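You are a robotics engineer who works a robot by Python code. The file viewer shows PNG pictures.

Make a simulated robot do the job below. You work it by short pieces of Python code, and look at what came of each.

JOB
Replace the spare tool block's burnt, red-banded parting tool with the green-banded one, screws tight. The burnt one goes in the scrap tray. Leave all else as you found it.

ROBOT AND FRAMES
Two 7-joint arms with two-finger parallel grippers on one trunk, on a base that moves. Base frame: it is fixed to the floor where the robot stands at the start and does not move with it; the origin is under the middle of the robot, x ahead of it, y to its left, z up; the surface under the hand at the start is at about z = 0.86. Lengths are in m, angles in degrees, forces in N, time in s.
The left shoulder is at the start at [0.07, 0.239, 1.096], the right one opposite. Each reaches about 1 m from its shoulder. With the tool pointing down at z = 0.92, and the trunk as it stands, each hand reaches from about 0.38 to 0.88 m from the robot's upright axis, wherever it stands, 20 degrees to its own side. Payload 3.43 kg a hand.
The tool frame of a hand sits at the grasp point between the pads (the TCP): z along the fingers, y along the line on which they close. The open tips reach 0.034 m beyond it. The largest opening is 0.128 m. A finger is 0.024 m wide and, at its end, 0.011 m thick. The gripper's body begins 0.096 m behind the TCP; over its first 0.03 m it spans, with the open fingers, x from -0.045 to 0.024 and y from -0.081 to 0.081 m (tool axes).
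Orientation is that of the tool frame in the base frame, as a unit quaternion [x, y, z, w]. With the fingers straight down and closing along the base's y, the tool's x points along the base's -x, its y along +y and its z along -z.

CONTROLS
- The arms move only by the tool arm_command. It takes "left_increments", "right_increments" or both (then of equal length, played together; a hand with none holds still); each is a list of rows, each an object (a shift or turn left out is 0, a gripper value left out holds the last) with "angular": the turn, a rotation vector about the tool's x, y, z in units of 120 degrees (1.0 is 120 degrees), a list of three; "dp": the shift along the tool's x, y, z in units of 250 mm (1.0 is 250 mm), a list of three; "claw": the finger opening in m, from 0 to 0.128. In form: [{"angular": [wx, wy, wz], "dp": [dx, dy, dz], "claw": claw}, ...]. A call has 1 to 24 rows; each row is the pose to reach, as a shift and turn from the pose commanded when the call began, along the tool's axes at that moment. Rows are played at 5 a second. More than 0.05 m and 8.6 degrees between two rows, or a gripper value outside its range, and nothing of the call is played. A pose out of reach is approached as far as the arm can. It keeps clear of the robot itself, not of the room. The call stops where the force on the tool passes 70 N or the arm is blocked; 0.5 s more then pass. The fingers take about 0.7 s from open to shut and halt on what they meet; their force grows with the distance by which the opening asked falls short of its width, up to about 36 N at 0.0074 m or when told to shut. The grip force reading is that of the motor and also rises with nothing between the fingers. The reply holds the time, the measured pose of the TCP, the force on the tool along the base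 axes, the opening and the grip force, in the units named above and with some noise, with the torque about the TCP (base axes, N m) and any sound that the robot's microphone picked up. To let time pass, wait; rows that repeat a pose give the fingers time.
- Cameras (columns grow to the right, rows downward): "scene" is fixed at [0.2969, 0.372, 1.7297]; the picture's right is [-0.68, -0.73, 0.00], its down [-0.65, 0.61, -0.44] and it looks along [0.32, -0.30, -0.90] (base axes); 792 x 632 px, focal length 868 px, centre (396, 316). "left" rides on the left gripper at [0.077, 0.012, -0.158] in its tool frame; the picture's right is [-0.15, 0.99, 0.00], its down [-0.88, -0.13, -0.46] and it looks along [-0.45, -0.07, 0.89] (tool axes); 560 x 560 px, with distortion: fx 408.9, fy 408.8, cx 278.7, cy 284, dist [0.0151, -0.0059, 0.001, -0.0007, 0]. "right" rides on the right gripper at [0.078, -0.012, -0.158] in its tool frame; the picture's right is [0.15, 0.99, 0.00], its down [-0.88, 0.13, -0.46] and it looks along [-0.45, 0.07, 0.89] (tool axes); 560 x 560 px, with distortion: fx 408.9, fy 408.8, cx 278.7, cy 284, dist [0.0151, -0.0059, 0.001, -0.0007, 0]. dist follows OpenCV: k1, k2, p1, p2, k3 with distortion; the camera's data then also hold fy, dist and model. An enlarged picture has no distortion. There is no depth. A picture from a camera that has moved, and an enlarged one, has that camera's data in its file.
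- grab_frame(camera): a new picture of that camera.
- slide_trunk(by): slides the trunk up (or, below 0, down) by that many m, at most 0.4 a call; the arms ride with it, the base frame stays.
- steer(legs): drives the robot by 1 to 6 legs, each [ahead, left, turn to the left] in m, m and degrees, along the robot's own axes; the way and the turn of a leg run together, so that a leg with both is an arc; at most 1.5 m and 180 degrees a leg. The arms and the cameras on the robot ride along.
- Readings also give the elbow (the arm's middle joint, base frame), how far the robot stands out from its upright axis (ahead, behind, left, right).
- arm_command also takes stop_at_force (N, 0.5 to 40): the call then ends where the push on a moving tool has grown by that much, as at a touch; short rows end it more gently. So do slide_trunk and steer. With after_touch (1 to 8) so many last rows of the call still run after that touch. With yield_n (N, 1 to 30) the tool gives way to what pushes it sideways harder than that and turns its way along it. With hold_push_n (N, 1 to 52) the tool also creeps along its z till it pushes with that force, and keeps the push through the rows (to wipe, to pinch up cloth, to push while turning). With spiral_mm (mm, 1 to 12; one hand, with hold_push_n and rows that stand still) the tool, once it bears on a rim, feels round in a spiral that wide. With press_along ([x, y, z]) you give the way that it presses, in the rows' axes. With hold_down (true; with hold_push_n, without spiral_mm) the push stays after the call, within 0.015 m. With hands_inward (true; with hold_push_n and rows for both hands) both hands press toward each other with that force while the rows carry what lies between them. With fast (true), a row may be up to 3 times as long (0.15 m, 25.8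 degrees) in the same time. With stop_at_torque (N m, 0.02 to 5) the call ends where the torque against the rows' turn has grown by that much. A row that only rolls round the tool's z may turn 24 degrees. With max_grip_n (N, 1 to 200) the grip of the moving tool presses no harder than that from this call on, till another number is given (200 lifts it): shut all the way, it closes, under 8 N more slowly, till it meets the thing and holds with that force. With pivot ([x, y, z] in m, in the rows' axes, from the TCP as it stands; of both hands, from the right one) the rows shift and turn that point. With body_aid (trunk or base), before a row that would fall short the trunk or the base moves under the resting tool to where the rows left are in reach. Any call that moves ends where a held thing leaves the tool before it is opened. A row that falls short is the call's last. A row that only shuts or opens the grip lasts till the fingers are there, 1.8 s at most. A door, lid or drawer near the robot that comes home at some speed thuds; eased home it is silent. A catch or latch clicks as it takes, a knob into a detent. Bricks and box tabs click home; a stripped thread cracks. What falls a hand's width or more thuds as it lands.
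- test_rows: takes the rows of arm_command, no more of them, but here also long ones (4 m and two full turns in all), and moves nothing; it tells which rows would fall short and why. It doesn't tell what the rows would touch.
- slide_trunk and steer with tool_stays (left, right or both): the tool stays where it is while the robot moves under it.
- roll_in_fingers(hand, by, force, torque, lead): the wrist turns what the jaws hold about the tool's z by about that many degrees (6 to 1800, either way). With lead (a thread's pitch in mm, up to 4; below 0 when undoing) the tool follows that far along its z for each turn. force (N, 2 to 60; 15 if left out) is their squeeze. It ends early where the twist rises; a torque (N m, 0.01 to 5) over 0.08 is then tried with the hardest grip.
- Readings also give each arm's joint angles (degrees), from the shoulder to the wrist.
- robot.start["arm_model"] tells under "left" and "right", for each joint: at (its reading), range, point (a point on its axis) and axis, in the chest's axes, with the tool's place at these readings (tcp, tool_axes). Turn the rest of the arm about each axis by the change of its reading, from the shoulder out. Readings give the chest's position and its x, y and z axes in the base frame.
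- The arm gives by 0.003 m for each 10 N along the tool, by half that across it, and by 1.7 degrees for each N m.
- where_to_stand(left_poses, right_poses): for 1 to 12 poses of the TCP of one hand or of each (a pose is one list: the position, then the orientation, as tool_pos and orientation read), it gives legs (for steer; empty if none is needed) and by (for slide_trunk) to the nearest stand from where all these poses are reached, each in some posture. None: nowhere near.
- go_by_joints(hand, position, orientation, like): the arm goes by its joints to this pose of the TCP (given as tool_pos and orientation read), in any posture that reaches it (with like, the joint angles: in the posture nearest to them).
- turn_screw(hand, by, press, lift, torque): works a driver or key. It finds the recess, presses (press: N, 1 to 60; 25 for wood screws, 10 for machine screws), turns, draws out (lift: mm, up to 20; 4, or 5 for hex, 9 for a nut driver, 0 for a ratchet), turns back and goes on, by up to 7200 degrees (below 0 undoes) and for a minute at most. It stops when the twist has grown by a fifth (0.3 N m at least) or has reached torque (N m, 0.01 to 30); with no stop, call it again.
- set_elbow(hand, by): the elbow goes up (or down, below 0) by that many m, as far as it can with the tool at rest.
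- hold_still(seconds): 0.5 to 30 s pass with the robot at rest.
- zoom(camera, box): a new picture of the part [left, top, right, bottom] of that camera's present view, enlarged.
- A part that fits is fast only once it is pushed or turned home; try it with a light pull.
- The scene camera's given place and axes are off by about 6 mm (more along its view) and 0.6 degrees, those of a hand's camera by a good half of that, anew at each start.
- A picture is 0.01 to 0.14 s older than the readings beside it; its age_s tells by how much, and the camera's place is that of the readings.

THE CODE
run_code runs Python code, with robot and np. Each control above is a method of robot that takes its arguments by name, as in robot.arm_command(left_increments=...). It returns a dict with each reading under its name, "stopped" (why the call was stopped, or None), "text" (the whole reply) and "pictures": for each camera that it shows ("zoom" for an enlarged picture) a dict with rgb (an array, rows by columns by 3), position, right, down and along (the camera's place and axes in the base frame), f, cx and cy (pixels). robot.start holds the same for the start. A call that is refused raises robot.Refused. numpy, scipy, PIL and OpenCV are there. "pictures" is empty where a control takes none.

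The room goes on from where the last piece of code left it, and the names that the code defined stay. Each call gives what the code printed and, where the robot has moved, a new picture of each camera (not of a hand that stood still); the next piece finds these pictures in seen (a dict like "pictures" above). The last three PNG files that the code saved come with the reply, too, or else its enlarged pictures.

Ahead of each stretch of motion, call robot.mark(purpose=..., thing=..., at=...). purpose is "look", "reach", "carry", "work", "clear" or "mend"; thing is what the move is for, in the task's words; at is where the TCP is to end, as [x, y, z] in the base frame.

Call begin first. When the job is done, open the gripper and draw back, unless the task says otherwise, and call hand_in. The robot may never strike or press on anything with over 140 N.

Request:
begin()

```text
The code runs in /workdir/runs/start0.
time_s: 0.0
left_tool_pos: [0.5062, 0.3684, 1.1255]
left_orientation: [-0.001, 1.0, 0.0, -0.001]
left_wrist_force: [0.7, 0.2, 0.3]
left_wrist_torque: [-0.01, -0.03, 0.0]
left_finger_gap: 0.128
left_gripper_force: 0.1
left_joint angles: [-22.1, 133.4, 35.2, 104.9, 129.5, -85.0, 34.9]
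left_elbow: [0.2093, 0.5375, 1.3721]
right_tool_pos: [0.4418, 0.0052, 1.1042]
right_orientation: [0.0, 1.0, -0.001, -0.001]
right_wrist_force: [-0.2, -0.9, 0.7]
right_wrist_torque: [-0.03, 0.0, 0.03]
right_finger_gap: 0.1277
right_gripper_force: 0.0
right_joint angles: [101.2, 11.5, -62.1, 108.7, -68.4, 114.0, -75.4]
right_elbow: [0.4821, -0.2968, 1.1905]
trunk travel left (down, up): [-0.576, 0.364]
robot x, y, heading: [-0.0011, -0.0002, 0.3]
stands out: [0.563, 0.299, 0.628, 0.368]
chest position: [0.0042, 0.0006, 1.095]
chest axes: [[1.0, 0.0, -0.0036], [0.0, 1.0, -0.0014], [0.0036, 0.0014, 1.0]]
at 0 s; pictures: scene, right, left
```

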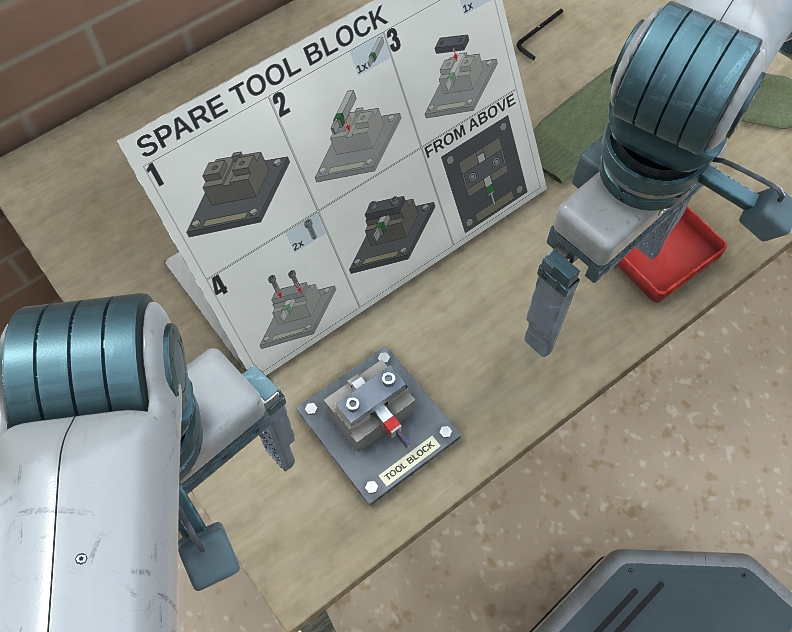

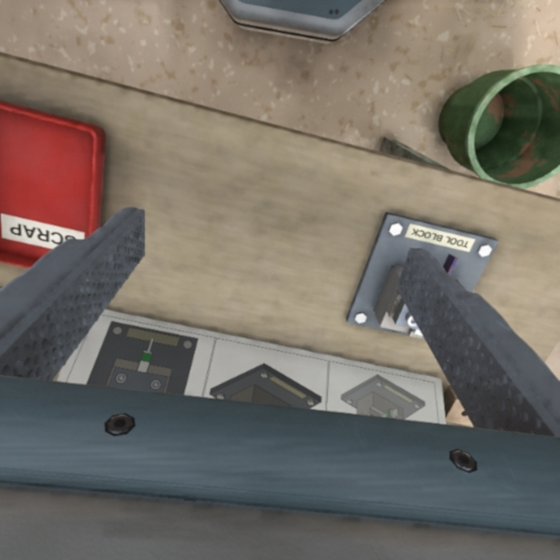

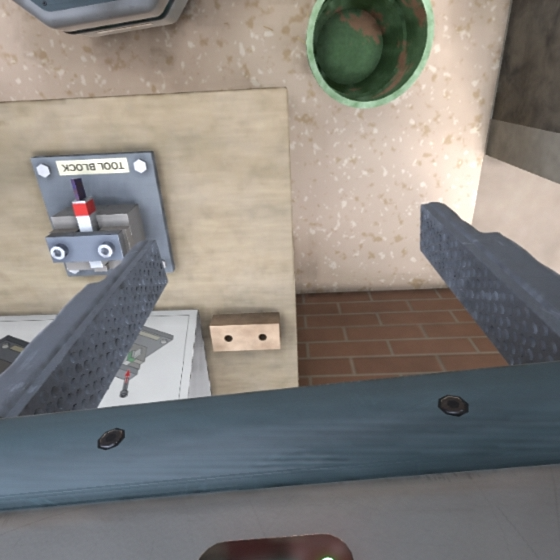

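```python
print(robot.start.keys())
import json
print({k:v for k,v in robot.start.items() if k not in('pictures','text')})
for c,p in robot.start['pictures'].items(): print(c,{k:v for k,v in p.items() if k!='rgb'})
a=robot.zoom(camera='scene',box=[110,0,560,380])
b=robot.zoom(camera='scene',box=[290,335,470,515])
c=robot.zoom(camera='scene',box=[492,0,792,310])
```

```text
dict_keys(['stopped', 'text', 'time_s', 'left_tool_pos', 'left_orientation', 'left_wrist_force', 'left_wrist_torque', 'left_finger_gap', 'left_gripper_force', 'left_joint angles', 'left_elbow', 'right_tool_pos', 'right_orientation', 'right_wrist_force', 'right_wrist_torque', 'right_finger_gap', 'right_gripper_force', 'right_joint angles', 'right_elbow', 'trunk travel left (down, up)', 'robot x, y, heading', 'stands out', 'chest position', 'chest axes', 'pictures', 'arm_model'])
{'stopped': None, 'time_s': 0.0, 'left_tool_pos': [0.5062, 0.3684, 1.1255], 'left_orientation': [-0.001, 1.0, 0.0, -0.001], 'left_wrist_force': [0.7, 0.2, 0.3], 'left_wrist_torque': [-0.01, -0.03, 0.0], 'left_finger_gap': 0.128, 'left_gripper_force': 0.1, 'left_joint angles': [-22.1, 133.4, 35.2, 104.9, 129.5, -85.0, 34.9], 'left_elbow': [0.2093, 0.5375, 1.3721], 'right_tool_pos': [0.4418, 0.0052, 1.1042], 'right_orientation': [0.0, 1.0, -0.001, -0.001], 'right_wrist_force': [-0.2, -0.9, 0.7], 'right_wrist_torque': [-0.03, 0.0, 0.03], 'right_finger_gap': 0.1277, 'right_gripper_force': 0.0, 'right_joint angles': [101.2, 11.5, -62.1, 108.7, -68.4, 114.0, -75.4], 'right_elbow': [0.4821, -0.2968, 1.1905], 'trunk travel left (down, up)': [-0.576, 0.364], 'robot x, y, heading': [-0.0011, -0.0002, 0.3], 'stands out': [0.563, 0.299, 0.628, 0.368], 'chest position': [0.0042, 0.0006, 1.095], 'chest axes': [[1.0, 0.0, -0.0036], [0.0, 1.0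, -0.0014], [0.0036, 0.0014, 1.0]], 'arm_model': {'left': {'at': [-22.08, 133.39, 35.17, 104.86, 129.53, -84.97, 34.88], 'range': [[-66.0, 170.0], [-23.0, 147.0], [-147.0, 147.0], [2.0, 144.0], [-164.0, 164.0], [-115.0, 115.0], [-172.0, 172.0]], 'point': [[0.066, 0.1618, 0.0008], [0.066, 0.2379, 0.0009], [0.0989, 0.3312, 0.083], [0.2055, 0.536, 0.2772], [0.3093, 0.4943, 0.2891], [0.4967, 0.3642, 0.27], [0.497, 0.3643, 0.215]], 'axis': [[0.0, -1.0, -0.0014], [0.9281, 0.0005, -0.3725], [-0.2558, -0.7259, -0.6385], [0.3132, 0.5626, -0.7651], [-0.8183, 0.5687, 0.0831], [-0.571, -0.8209, -0.0055], [-0.0068, -0.0019, 1.0]], 'slides': [False, False, False, False, False, False, False], 'tcp': [0.4983, 0.3646, 0.034], 'tool_axes': [[-1.0, -0.001, -0.0068], [-0.001, 1.0, 0.0019], [0.0068, 0.0019, -1.0]]}, 'right': {'at': [101.19, 11.51, -62.11, 108.72, -68.43, 113.97, -75.44], 'range': [[-66.0, 170.0], [-23.0, 147.0], [-147.0, 147.0], [2.0, 144.0], [-164.0, 164.0], [-115.0, 115.0], [-172.0, 172.0]], 'point': [[0.066, -0.1648, 0.0004], [0.066, -0.2409, 0.0003], [0.1895, -0.2666, 0.0251], [0.4802, -0.2982, 0.0992], [0.4857, -0.2002, 0.1542], [0.4325, 0.0021, 0.2472], [0.4329, 0.0022, 0.1922]], 'axis': [[0.0, -1.0, -0.0014], [0.1976, 0.0013, -0.9803], [0.9606, -0.1997, 0.1933], [-0.2661, -0.4596, 0.8474], [-0.2322, 0.8837, 0.4064], [-0.9679, -0.2514, -0.0063], [0.0061, 0.0017, -1.0]], 'slides': [False, False, False, False, False, False, False], 'tcp': [0.434, 0.0025, 0.0112], 'tool_axes': [[-1.0, 0.0, -0.0061], [0.0, 1.0, 0.0017], [0.0061, 0.0017, -1.0]]}}}
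scene {'position': array([0.2969, 0.372 , 1.7297]), 'right': array([-0.6836, -0.7298,  0.    ]), 'down': array([-0.6549,  0.6134, -0.4414]), 'along': array([ 0.3221, -0.3018, -0.8973]), 'f': 868.2, 'cx': 396.0, 'cy': 316.0, 'age_s': 0.113}
right {'position': array([ 0.3649, -0.0047,  1.2631]), 'right': array([-1.456e-01,  9.893e-01, -4.000e-04]), 'down': array([0.8809, 0.1298, 0.4553]), 'along': array([ 0.4505,  0.0659, -0.8903]), 'f': 408.9, 'cx': 278.7, 'cy': 284.0, 'fy': 408.8, 'dist': array([ 0.0151, -0.0059,  0.001 , -0.0007,  0.    ]), 'model': 'radial', 'age_s': 0.1}
left {'position': array([0.4294, 0.3796, 1.2829]), 'right': array([ 0.1451,  0.9894, -0.0016]), 'down': array([ 0.8807, -0.1284,  0.4561]), 'along': array([ 0.4511, -0.0676, -0.89  ]), 'f': 408.9, 'cx': 278.7, 'cy': 284.0, 'fy': 408.8, 'dist': array([ 0.0151, -0.0059,  0.001 , -0.0007,  0.    ]), 'model': 'radial', 'age_s': 0.113}
at 0 s; pictures: 002_zoom.png, 003_zoom.png, 004_zoom.png
```

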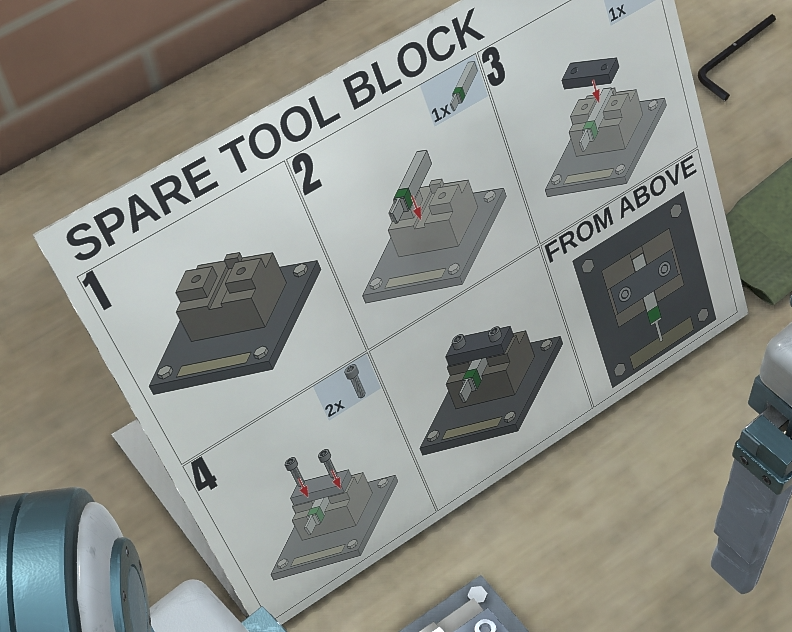

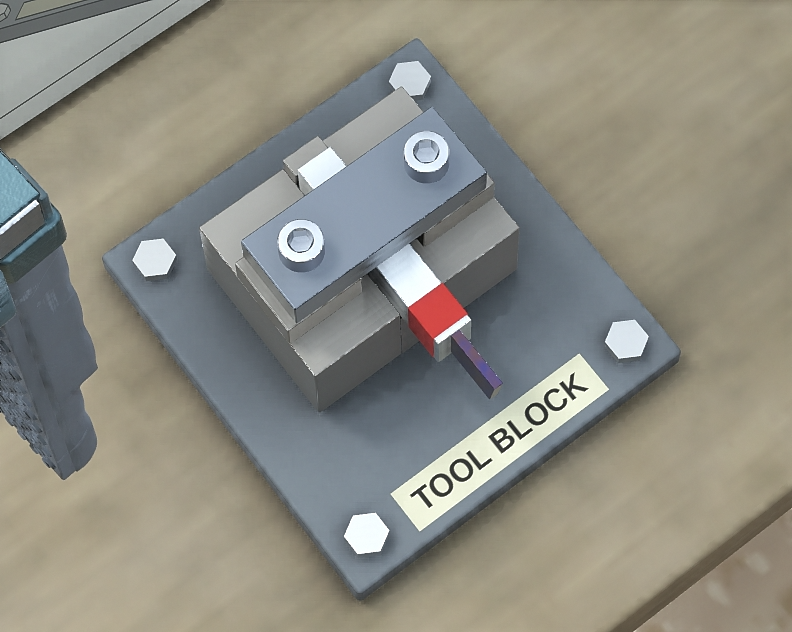

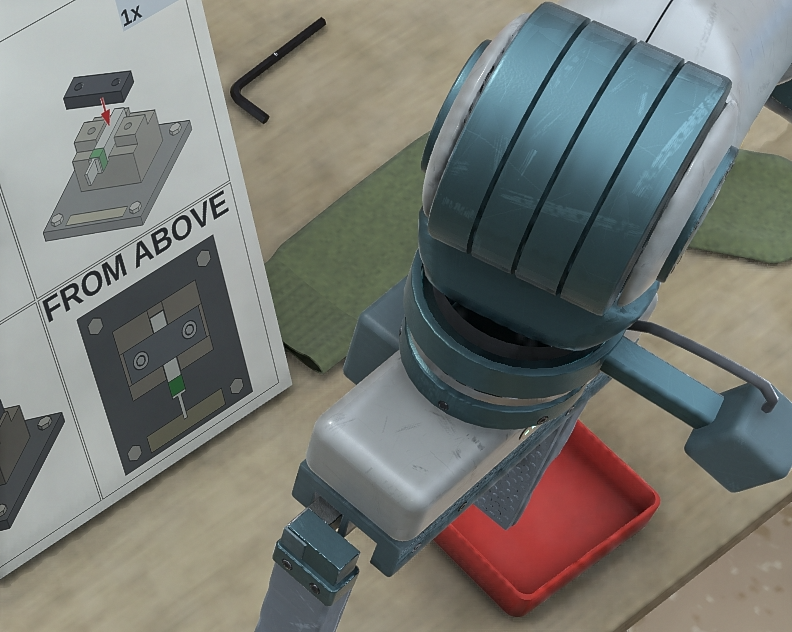

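```python
import cv2
from scipy.spatial.transform import Rotation as Rot
from PIL import Image
def ray(p,u,v):
    if 'dist' in p and p.get('dist') is not None:
        K=np.array([[p['f'],0,p['cx']],[0,p.get('fy',p['f']),p['cy']],[0,0,1]])
        x,y=cv2.undistortPoints(np.array([[[u,v]]],float),K,np.array(p['dist']))[0,0]
    else:
        x=(u-p['cx'])/p['f']; y=(v-p['cy'])/p.get('fy',p['f'])
    d=np.array(p['along'])+x*np.array(p['right'])+y*np.array(p['down'])
    return np.array(p['position']),d/np.linalg.norm(d)
def onz(p,u,v,z):
    o,d=ray(p,u,v); return o+d*(z-o[2])/d[2]
def proj(p,X):
    X=np.array(X)-p['position']; z=X@p['along']; x=X@p['right']/z; y=X@p['down']/z
    if 'dist' in p and p.get('dist') is not None:
        k1,k2,p1,p2,k3=p['dist']; r=x*x+y*y; s=1+k1*r+k2*r*r+k3*r**3
        x,y=x*s+2*p1*x*y+p2*(r+2*x*x), y*s+p1*(r+2*y*y)+2*p2*x*y
    return np.array([p['cx']+p['f']*x,p['cy']+p.get('fy',p['f'])*y])
def tri(obs):
    A=np.zeros((3,3));b=np.zeros(3)
    rs=[ray(*o) for o in obs]
    for o,d in rs:
        M=np.eye(3)-np.outer(d,d);A+=M;b+=M@o
    X=np.linalg.solve(A,b)
    return X,[np.linalg.norm(np.cross(X-o,d)) for o,d in rs]
np.set_printoptions(precision=4,suppress=True)
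S=robot.start['pictures']
for n,(u,v) in dict(key1=(562,11),key2=(518,42),key3=(533,56),tray=(675,250),cloth=(560,150),edge1=(300,625),edge2=(790,230),signL=(255,375),signR=(545,188)).items():
    print(n,onz(S['scene'],u,v,0.86))
print(onz(S['left'],228,338,0.88),onz(S['left'],262,337,0.88))
z0=b['pictures']['zoom']; print({k:v for k,v in z0.items() if k!='rgb'})
zl=robot.zoom(camera='left',box=[20,130,200,310])['pictures']['zoom']
zl2=robot.zoom(camera='left',box=[190,280,300,390])['pictures']['zoom']
zr=robot.zoom(camera='right',box=[330,190,510,370])['pictures']['zoom']
```

```text
key1 [ 0.7907 -0.3976  0.86  ]
key2 [ 0.7934 -0.3141  0.86  ]
key3 [ 0.7633 -0.3108  0.86  ]
tray [ 0.4502 -0.215   0.86  ]
cloth [ 0.6373 -0.2239  0.86  ]
edge1 [0.4327 0.3697 0.86  ]
edge2 [ 0.3751 -0.3349  0.86  ]
signL [0.6614 0.2392 0.86  ]
signR [ 0.6118 -0.1688  0.86  ]
[0.6962 0.279  0.88  ] [0.7006 0.3192 0.88  ]
{'position': array([0.2969, 0.372 , 1.7297]), 'right': array([-0.6836, -0.7298,  0.    ]), 'down': array([-0.6549,  0.6134, -0.4414]), 'along': array([ 0.3221, -0.3018, -0.8973]), 'f': 3048.4, 'cx': 452.2, 'cy': -66.7, 'age_s': 0.113}
at 0 s; pictures: 005_zoom.png, 006_zoom.png, 007_zoom.png
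```

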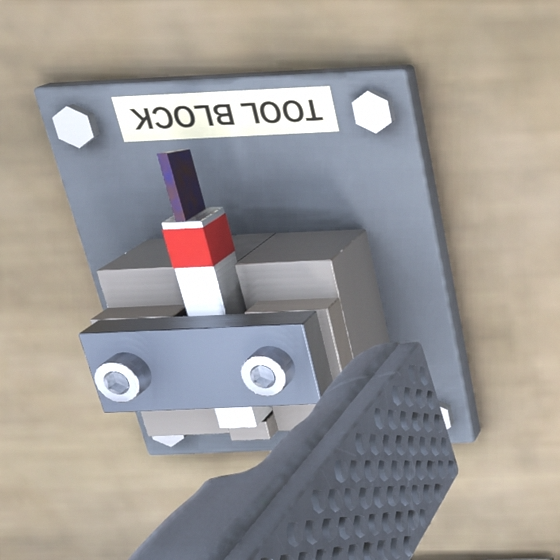

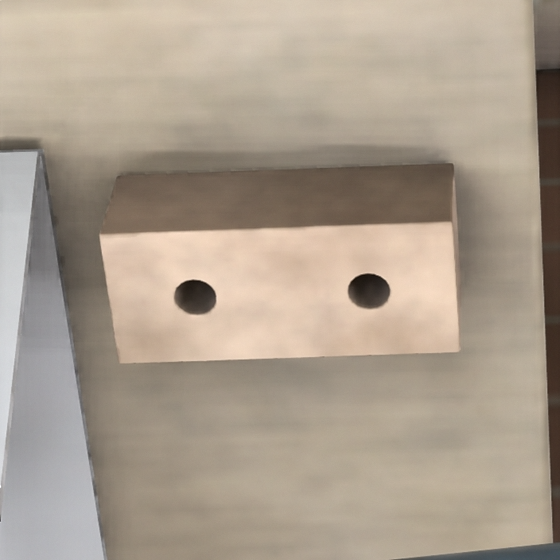

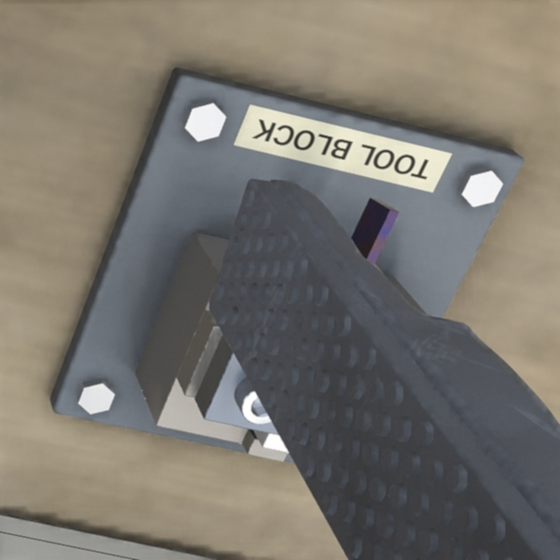

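```python
a=robot.zoom(camera='scene',box=[660,0,792,160])
a=robot.zoom(camera='scene',box=[0,120,260,380])
a=robot.zoom(camera='right',box=[0,60,280,340])
```

```text
at 0 s; pictures: 008_zoom.png, 009_zoom.png, 010_zoom.png
```

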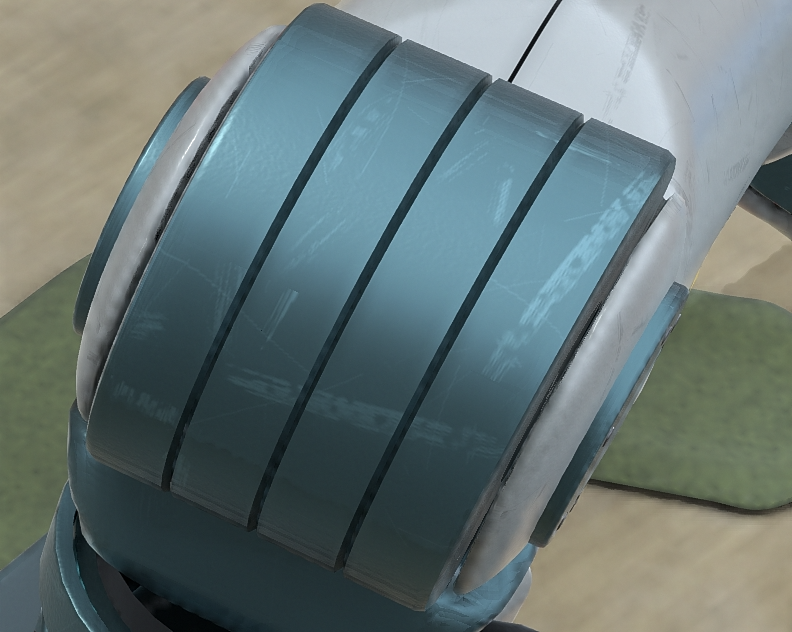

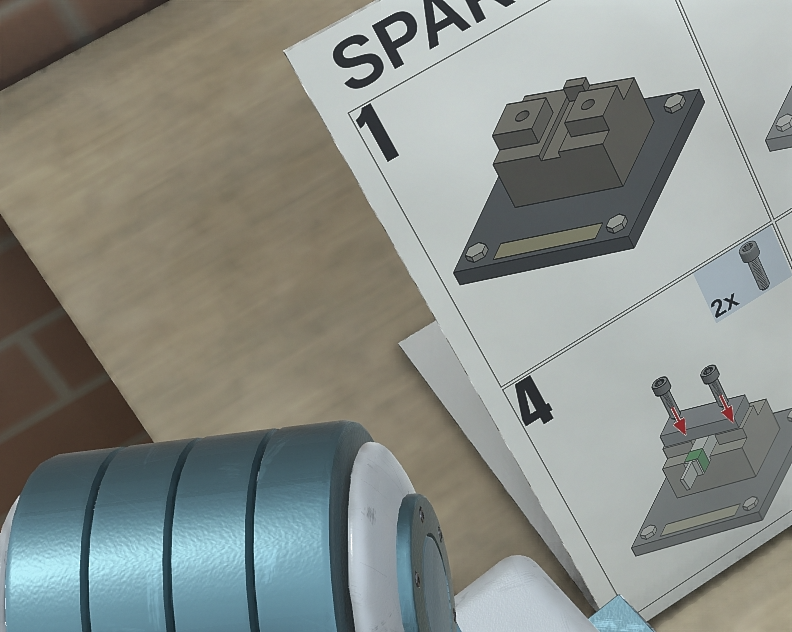

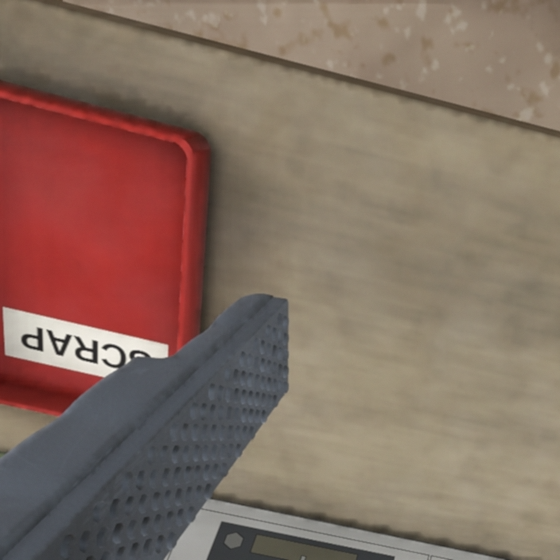

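```python
a=robot.zoom(camera='scene',box=[175,130,305,245])
a=robot.zoom(camera='scene',box=[300,25,430,190])
a=robot.zoom(camera='scene',box=[420,105,550,240])
```

```text
at 0 s; pictures: 011_zoom.png, 012_zoom.png, 013_zoom.png
```

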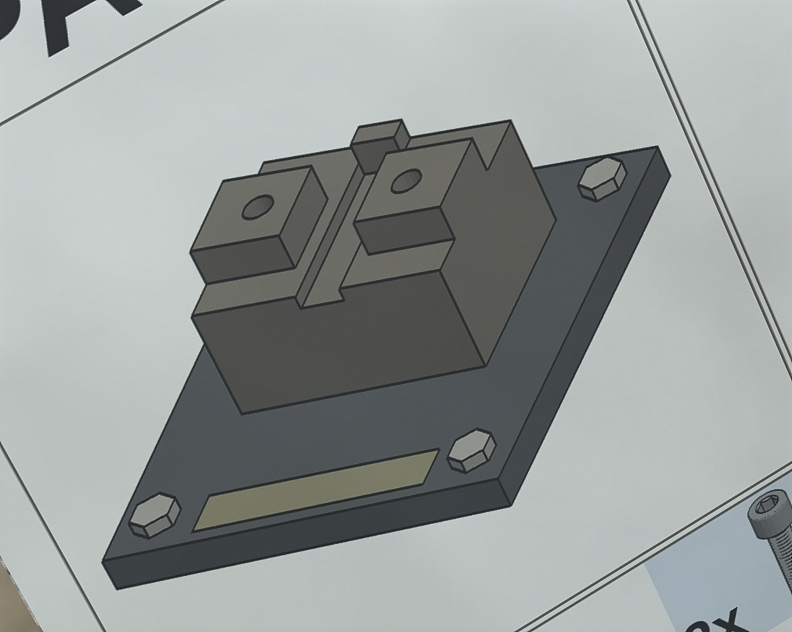

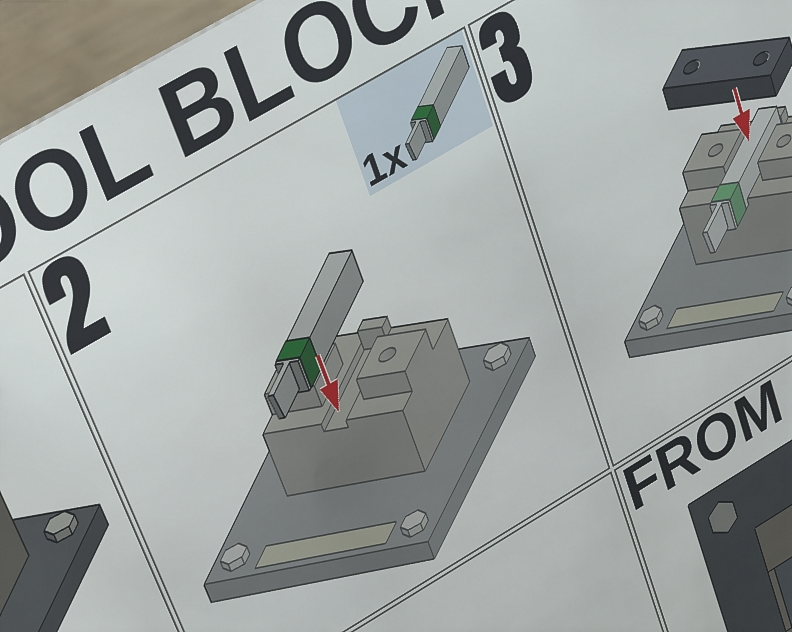

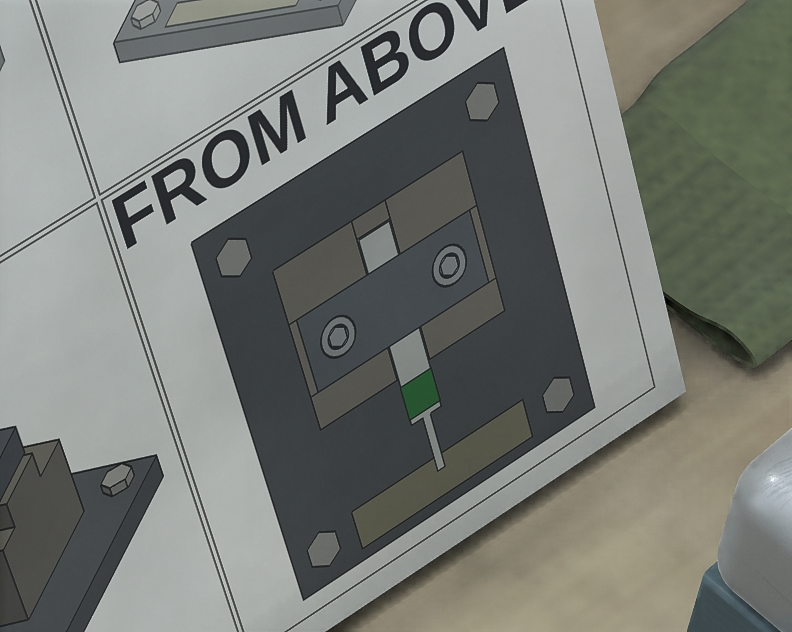

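```python
def projN(p,X):
    X=X-p['position']; z=X@p['along']; x=X@p['right']/z; y=X@p['down']/z
    if p.get('dist') is not None:
        k1,k2,p1,p2,k3=p['dist']; r=x*x+y*y; s=1+k1*r+k2*r*r+k3*r**3
        x,y=x*s+2*p1*x*y+p2*(r+2*x*x), y*s+p1*(r+2*y*y)+2*p2*x*y
    return p['cx']+p['f']*x,p['cy']+p.get('fy',p['f'])*y,z
def top(p,xr,yr,z,res):
    xs=np.arange(xr[1],xr[0],-res); ys=np.arange(yr[1],yr[0],-res)
    Y,X=np.meshgrid(ys,xs); P=np.stack([X,Y,np.full_like(X,z)],-1)
    u,v,d=projN(p,P); u[d<0.02]=-99
    return cv2.remap(p['rgb'],u.astype(np.float32),v.astype(np.float32),cv2.INTER_CUBIC)
ims=[top(S[c],(0.3,1.1),(-0.8,0.6),0.86,0.002) for c in('scene','left','right')]
Image.fromarray(np.vstack(ims)).save('top.png')
```

```text
at 0 s; pictures: top.png
```

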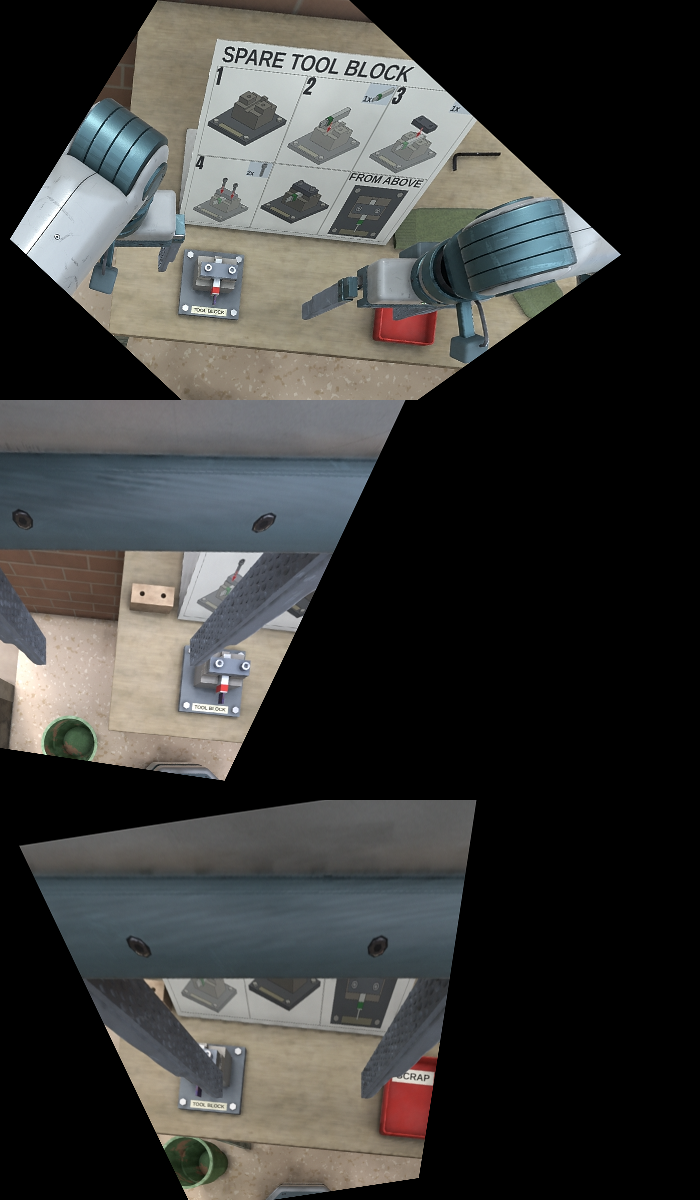

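```python
from scipy.spatial.transform import Slerp
last=robot.start
CMD={}
def meas(h,r=None):
    r=r or last
    return np.array(r[h+'_tool_pos']),Rot.from_quat(r[h+'_orientation'])
for h in('left','right'): CMD[h]=meas(h)
CLAW={'left':0.128,'right':0.128}
def show(r,hs=('left','right')):
    print('t',r.get('time_s'),'stopped:',r['stopped'])
    for h in hs:
        if h+'_tool_pos' in r:
            R=Rot.from_quat(r[h+'_orientation']).as_matrix()
            print(h,r[h+'_tool_pos'],'z',R[:,2].round(3),'y',R[:,1].round(3),'F',r[h+'_wrist_force'],'T',r[h+'_wrist_torque'],'gap',r[h+'_finger_gap'],'gf',r[h+'_gripper_force'],'\n   q',r[h+'_joint angles'],'elb',r[h+'_elbow'])
def down(yaw=0,pitch=0,roll=0):
    # yaw about base z; pitch>0 leans the fingers to point ahead (away from camera side)
    return Rot.from_euler('z',yaw,degrees=True)*Rot.from_euler('y',-pitch,degrees=True)*Rot.from_euler('x',roll,degrees=True)*Rot.from_quat([0,1,0,0])
def torow(h,p,R,claw=None):
    p0,R0=CMD[h]
    d={'dp':(R0.inv().apply(np.array(p)-p0)/0.25).tolist(),'angular':(np.degrees((R0.inv()*R).as_rotvec())/120).tolist()}
    if claw is not None: d['claw']=float(np.clip(claw,0,0.128))
    return d
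def path(h,wps,v=0.04,w=7.5,n=None,blend=True):
    # wps: list of (pos,R or None); smooth, eased path
    P=[CMD[h][0]];Rs=[CMD[h][1]]
    for p,R in wps:
        P.append(np.array(p,float) if p is not None else P[-1]); Rs.append(R if R is not None else Rs[-1])
    P=np.array(P)
    c=[max(np.linalg.norm(P[i+1]-P[i])/v,np.degrees((Rs[i].inv()*Rs[i+1]).magnitude())/w,1e-3) for i in range(len(P)-1)]
    s=np.r_[0,np.cumsum(c)];T=s[-1]
    N=n or max(int(np.ceil(T+1.0)),1)
    wt=np.ones(N)
    if N>=3: wt[0]=wt[-1]=0.5
    t=np.clip(np.cumsum(wt)/wt.sum()*T,0,T)
    sl=Slerp(s,Rot.concatenate(Rs))
    f=lambda tt:np.array([np.interp(tt,s,P[:,k]) for k in range(3)])
    out=[]
    for tt in t:
        e=min(0.5,tt,T-tt) if blend else 0
        out.append(((f(tt-e)+f(tt)*2+f(tt+e))/4,sl(tt)))
    return out
def play(paths,claws=None,quiet=False,**kw):
    global last
    claws=claws or {}
    N=max(len(p) for p in paths.values())
    cl={}
    for h in paths:
        paths[h]=paths[h]+[paths[h][-1]]*(N-len(paths[h]))
        c=claws.get(h)
        cl[h]=c if isinstance(c,(list,np.ndarray)) else [c]*N
    for i in range(0,N,24):
        args={h+'_increments':[torow(h,p,R,c) for (p,R),c in zip(paths[h][i:i+24],cl[h][i:i+24])] for h in paths}
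        r=robot.arm_command(**args,**kw); last=r
        for h in paths:
            CMD[h]=paths[h][i:i+24][-1]
            if r['stopped'] or any(k in kw for k in('hold_push_n','yield_n')): CMD[h]=meas(h)
        if r['stopped']: break
    if not quiet: show(r,list(paths))
    return r
def move(h,wps,claw=None,v=0.04,w=7.5,n=None,**kw):
    return play({h:path(h,wps,v,w,n)},{h:claw},**kw)
def test(h,wps):
    r=robot.test_rows(**{h+'_increments':[torow(h,p,R) for p,R in wps]}); print(r['text']); return r
def Z(cam,u,v,s):
    W,H=(792,632) if cam=='scene' else (560,560)
    sx=s*W/H
    return robot.zoom(camera=cam,box=[int(round(u-sx/2)),int(round(v-s/2)),int(round(u+sx/2)),int(round(v+s/2))])['pictures']['zoom']
def ZX(cam,X,s):
    p=robot.grab_frame(camera=cam)['pictures'][cam]; u,v=proj(p,X); return Z(cam,u,v,s)
o,d=ray(S['scene'],118,141); print('sign top',o+d*(0.75-o[0])/d[0])
test('right',[([0.52,-0.37,1.15],down(0))])
robot.mark(purpose='look',thing='green-banded parting tool and hex key',at=[0.52,-0.37,1.15])
r=move('right',[([0.52,-0.37,1.15],down(0))])
print(r['text'])
```

```text
sign top [0.75   0.2429 1.1855]
every row is in reach
t 3.5 stopped: None
right [0.5196, -0.3693, 1.1475] z [ 0.     0.002 -1.   ] y [0.    1.    0.002] F [-0.3, -0.1, -0.1] T [-0.03, 0.01, 0.03] gap 0.1277 gf 0.1 
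   q [131.2, 56.0, -101.6, 100.1, -63.2, 108.1, -134.0] elb [0.2727, -0.5789, 1.2659]
time_s: 3.5
left_tool_pos: [0.5069, 0.3667, 1.1247]
left_orientation: [-0.001, 1.0, 0.0, -0.002]
left_wrist_force: [0.1, 0.1, 0.4]
left_wrist_torque: [-0.03, -0.02, 0.0]
left_finger_gap: 0.128
left_gripper_force: 0.1
left_joint angles: [-22.2, 133.4, 35.1, 104.7, 129.6, -85.0, 34.8]
left_elbow: [0.2083, 0.5387, 1.3716]
right_tool_pos: [0.5196, -0.3693, 1.1475]
right_orientation: [0.0, 1.0, 0.001, 0.0]
right_wrist_force: [-0.3, -0.1, -0.1]
right_wrist_torque: [-0.03, 0.01, 0.03]
right_finger_gap: 0.1277
right_gripper_force: 0.1
right_joint angles: [131.2, 56.0, -101.6, 100.1, -63.2, 108.1, -134.0]
right_elbow: [0.2727, -0.5789, 1.2659]
right joints allow a turn about the tool's z of: [320.0, -40.0]
trunk travel left (down, up): [-0.576, 0.364]
robot x, y, heading: [-0.0011, -0.0002, 0.3]
stands out: [0.574, 0.299, 0.626, 0.656]
chest position: [0.0032, -0.0011, 1.0959]
chest axes: [[1.0, 0.0, -0.0032], [0.0, 1.0, 0.0001], [0.0032, -0.0001, 1.0]]
at 4 s; pictures: scene, right
```

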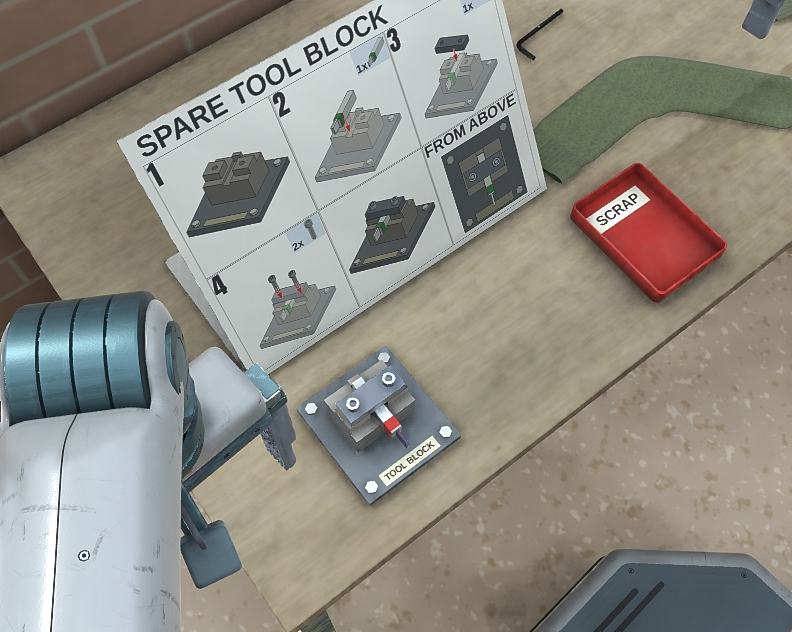

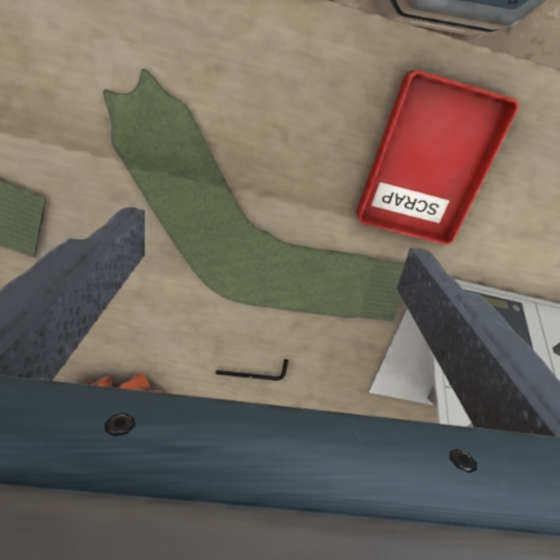

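```python
R1=seen['right']
for n,(u,v) in dict(orange=(120,385),sock2=(30,220),key=(217,372),key2=(286,360)).items(): print(n,onz(R1,u,v,0.86))
zk=Z('right',252,370,94)
zo=Z('right',120,375,110)
zl3=robot.zoom(camera='left',box=[280,0,560,280])
```

```text
orange [ 0.8547 -0.5423  0.86  ]
sock2 [ 0.6268 -0.6363  0.86  ]
key [ 0.8124 -0.4106  0.86  ]
key2 [ 0.7783 -0.32    0.86  ]
at 4 s; pictures: 017_zoom.png, 018_zoom.png, 019_zoom.png
```

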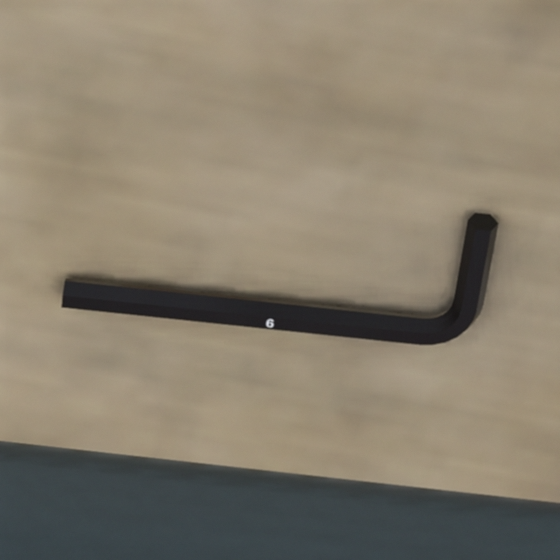

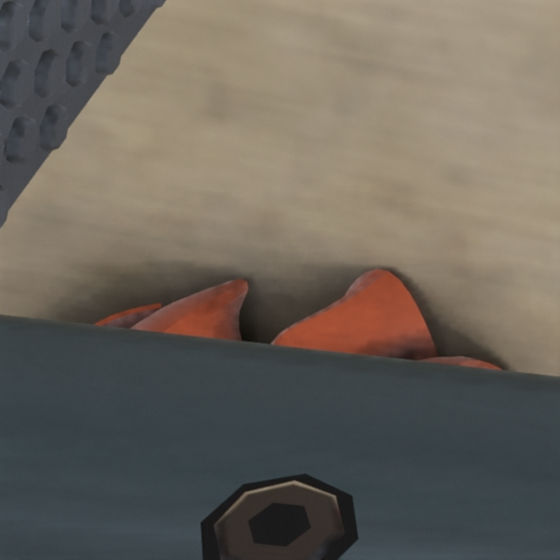

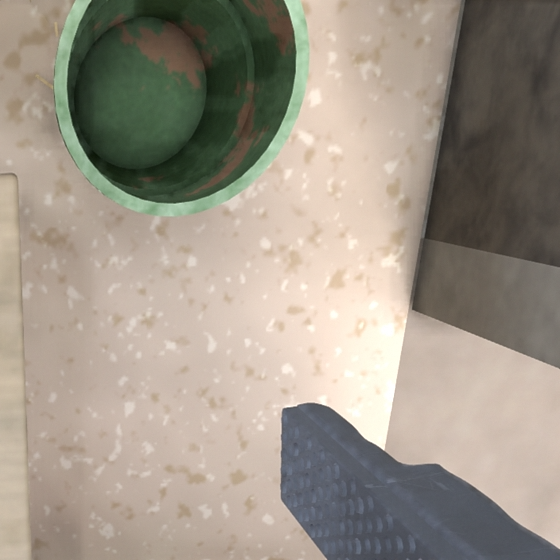

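```python
wp=[([0.52,-0.50,1.27],down(0,8,-32))]
test('right',wp)
robot.mark(purpose='look',thing='green-banded parting tool',at=wp[0][0])
r=move('right',wp)
```

```text
every row is in reach
t 5.3 stopped: None
right [0.5199, -0.4999, 1.2677] z [ 0.115 -0.529 -0.841] y [ 0.076  0.849 -0.523] F [0.4, 0.5, -0.8] T [0.01, 0.0, 0.01] gap 0.1277 gf 0.1 
   q [154.9, 48.9, -126.4, 93.5, -83.8, 115.5, -152.9] elb [0.2153, -0.5438, 1.3596]
at 5 s; pictures: scene, right
```

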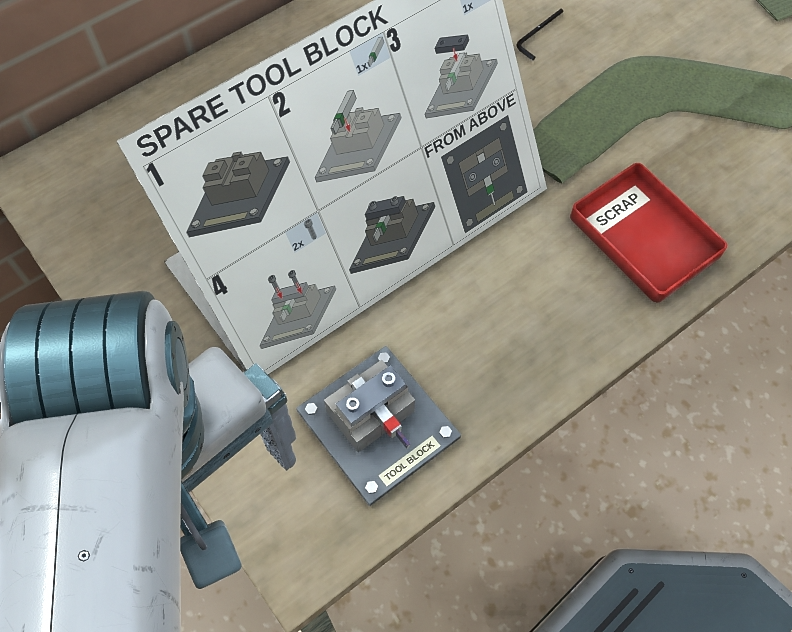

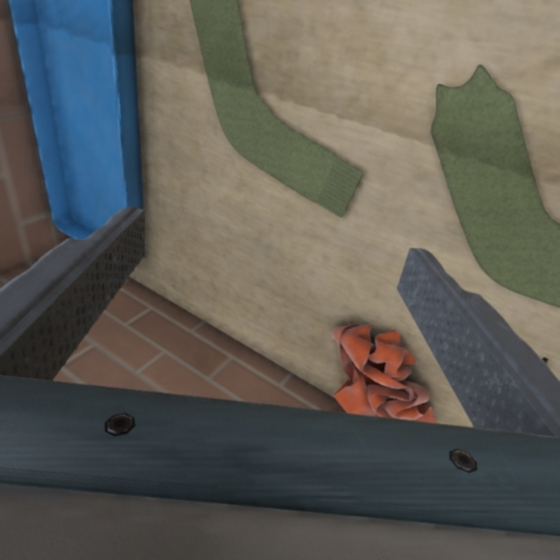

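```python
R2=seen['right']
ims=[top(p,(0.1,1.2),(-1.7,0.6),0.86,0.0025) for p in(seen['scene'],R1,R2)]
Image.fromarray(np.vstack(ims)).save('top.png')
z=robot.zoom(camera='right',box=[0,0,280,280])['pictures']['zoom']
Image.fromarray(z['rgb']).save('z1.png')
```

```text
at 5 s; pictures: top.png, z1.png
```

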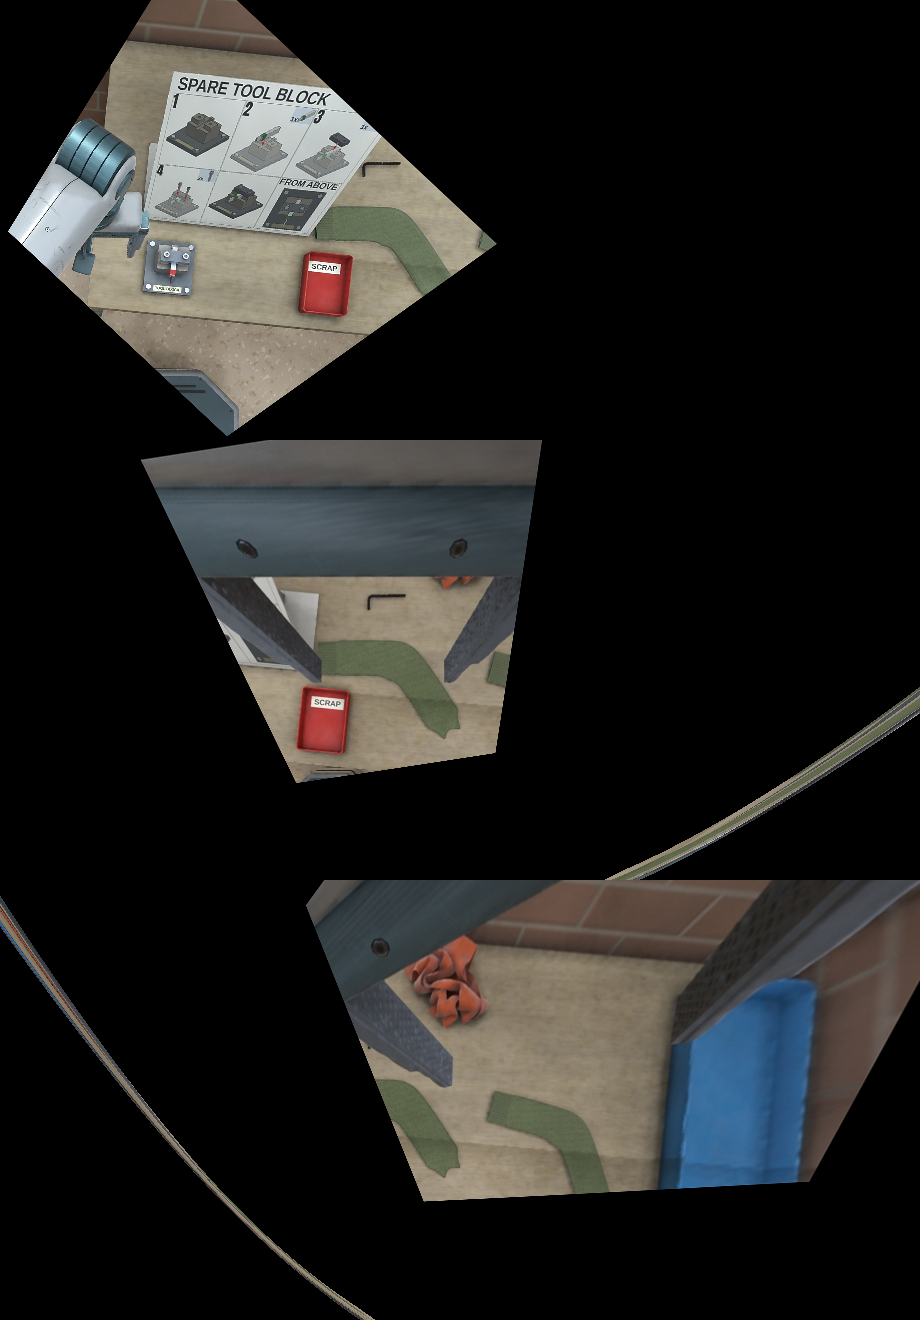

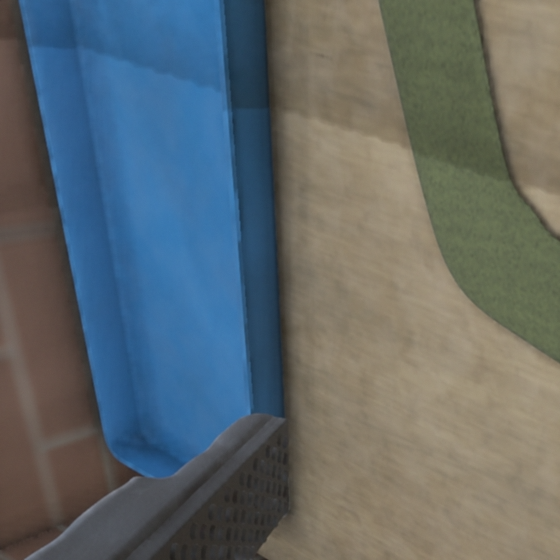

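```python
wr=[([0.76,-0.42,1.24],down(0,3,28))]
wl=[([0.42,0.52,1.30],down(0,-8,48))]
test('right',wr);test('left',wl)
```

```text
right hand would fall short: row 1 (row 1: joint 6, 7 at its end (1 is at the shoulder); short by 0.08 m and 18.0 degrees; the last pose is in reach with the trunk moved by 0.15 m; with body_aid the robot looks for a place from which the rows are in reach)
every row is in reach
at 5 s; pictures: scene
```

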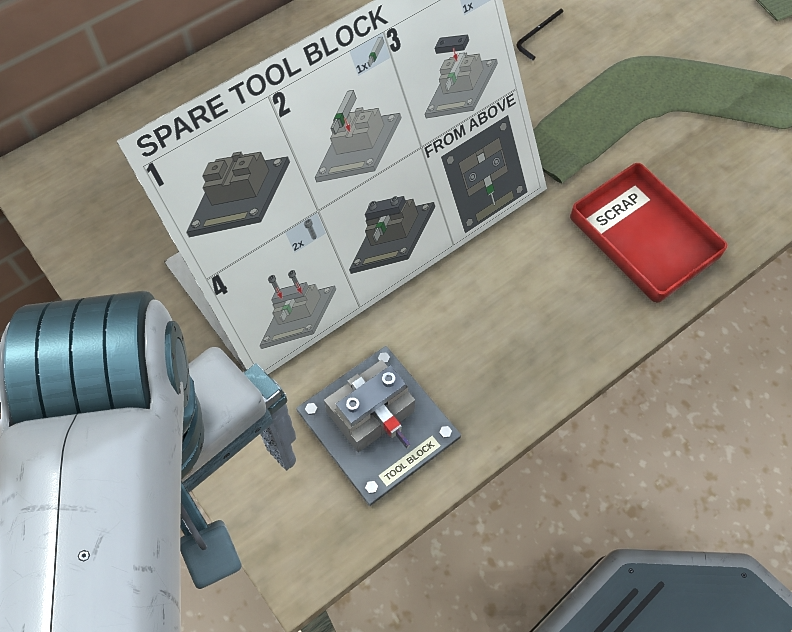

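```python
for uv in[(487,155),(512,0),(472,225),(560,185)]: print(onz(S['left'],*uv,0.0))
wl=[([0.42,0.46,1.26],down(0,-12,50))]
test('left',wl)
robot.mark(purpose='look',thing='green-banded parting tool',at=wl[0][0])
r=move('left',wl)
```

```text
[0.7363 0.9692 0.    ]
[0.3493 0.9994 0.    ]
[0.9559 0.9398 0.    ]
[0.8622 1.2011 0.    ]
every row is in reach
t 8.3 stopped: None
left [0.4193, 0.4557, 1.2601] z [-0.131  0.766 -0.629] y [0.162 0.643 0.749] F [0.9, 0.3, 0.5] T [0.02, 0.03, -0.01] gap 0.128 gf 0.1 
   q [-11.0, 146.5, 29.9, 111.3, 108.4, -115.2, 26.3] elb [0.1675, 0.461, 1.4488]
at 8 s; pictures: scene, left
```

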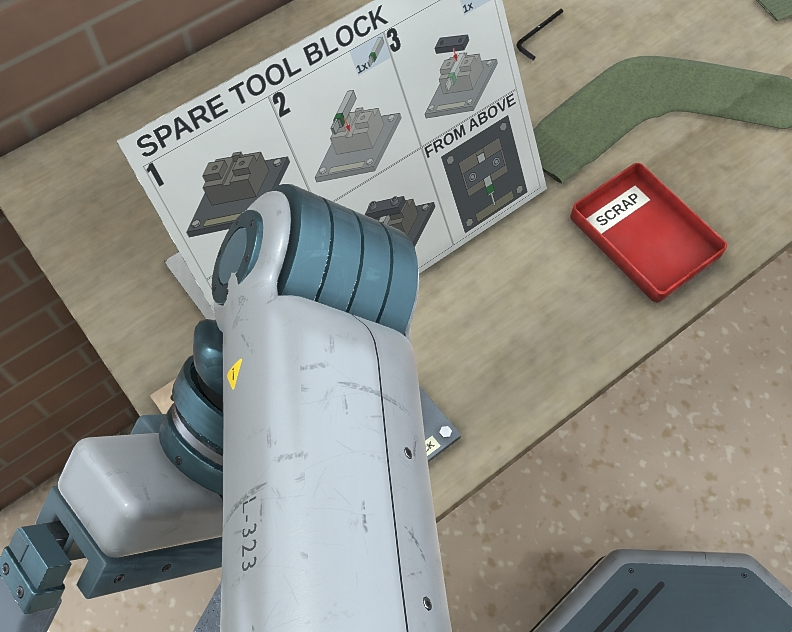

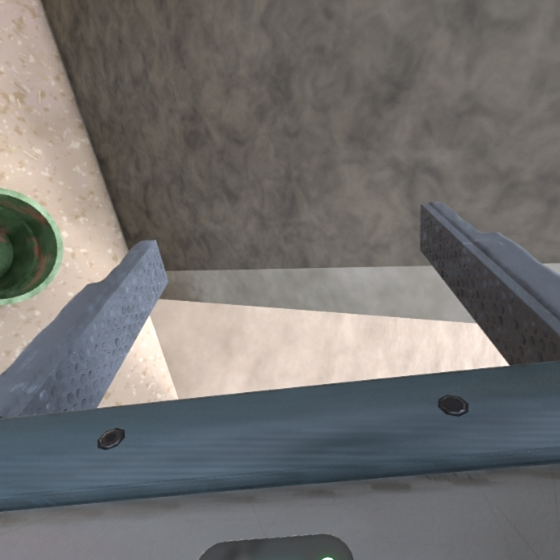

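```python
z=robot.zoom(camera='scene',box=[520,40,720,200])
z=robot.zoom(camera='right',box=[400,40,560,200])
wl=[([0.55,0.45,1.24],down(0,0,10)),([0.76,0.40,1.18],down(0,8,-35))]
test('left',wl)
for w in[([0.35,-0.55,1.25],down(0,-35,-40)),([0.35,-0.55,1.25],down(-60,20,-30)),([0.30,-0.60,1.25],down(-90,30,0)),([0.25,-0.60,1.25],down(-110,35,0))]:
    test('right',[w])
```

```text
left hand would fall short: row 2 (row 2: joint 2 at its end (1 is at the shoulder); short by 0.022 m and 4.0 degrees; the last pose is in reach with the trunk moved by 0.05 m; with body_aid the robot looks for a place from which the rows are in reach)
right hand would fall short: row 1 (row 1: joint 3, 6 at its end (1 is at the shoulder); short by 0.113 m and 28.0 degrees; another posture of the arm reaches the last pose; with body_aid the robot looks for a place from which the rows are in reach)
right hand would fall short: row 1 (row 1: joint 1, 3, 6 at its end (1 is at the shoulder); short by 0.098 m and 33.0 degrees; another posture of the arm reaches the last pose; with body_aid the robot looks for a place from which the rows are in reach)
right hand would fall short: row 1 (row 1: joint 1, 6 at its end (1 is at the shoulder); short by 0.16 m and 57.0 degrees; another posture of the arm reaches the last pose; with body_aid the robot looks for a place from which the rows are in reach)
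right hand would fall short: row 1 (row 1: joint 1, 6 at its end (1 is at the shoulder); short by 0.208 m and 74.0 degrees; another posture of the arm reaches the last pose; with body_aid the robot looks for a place from which the rows are in reach)
at 8 s; pictures: scene, 030_zoom.png, 031_zoom.png
```

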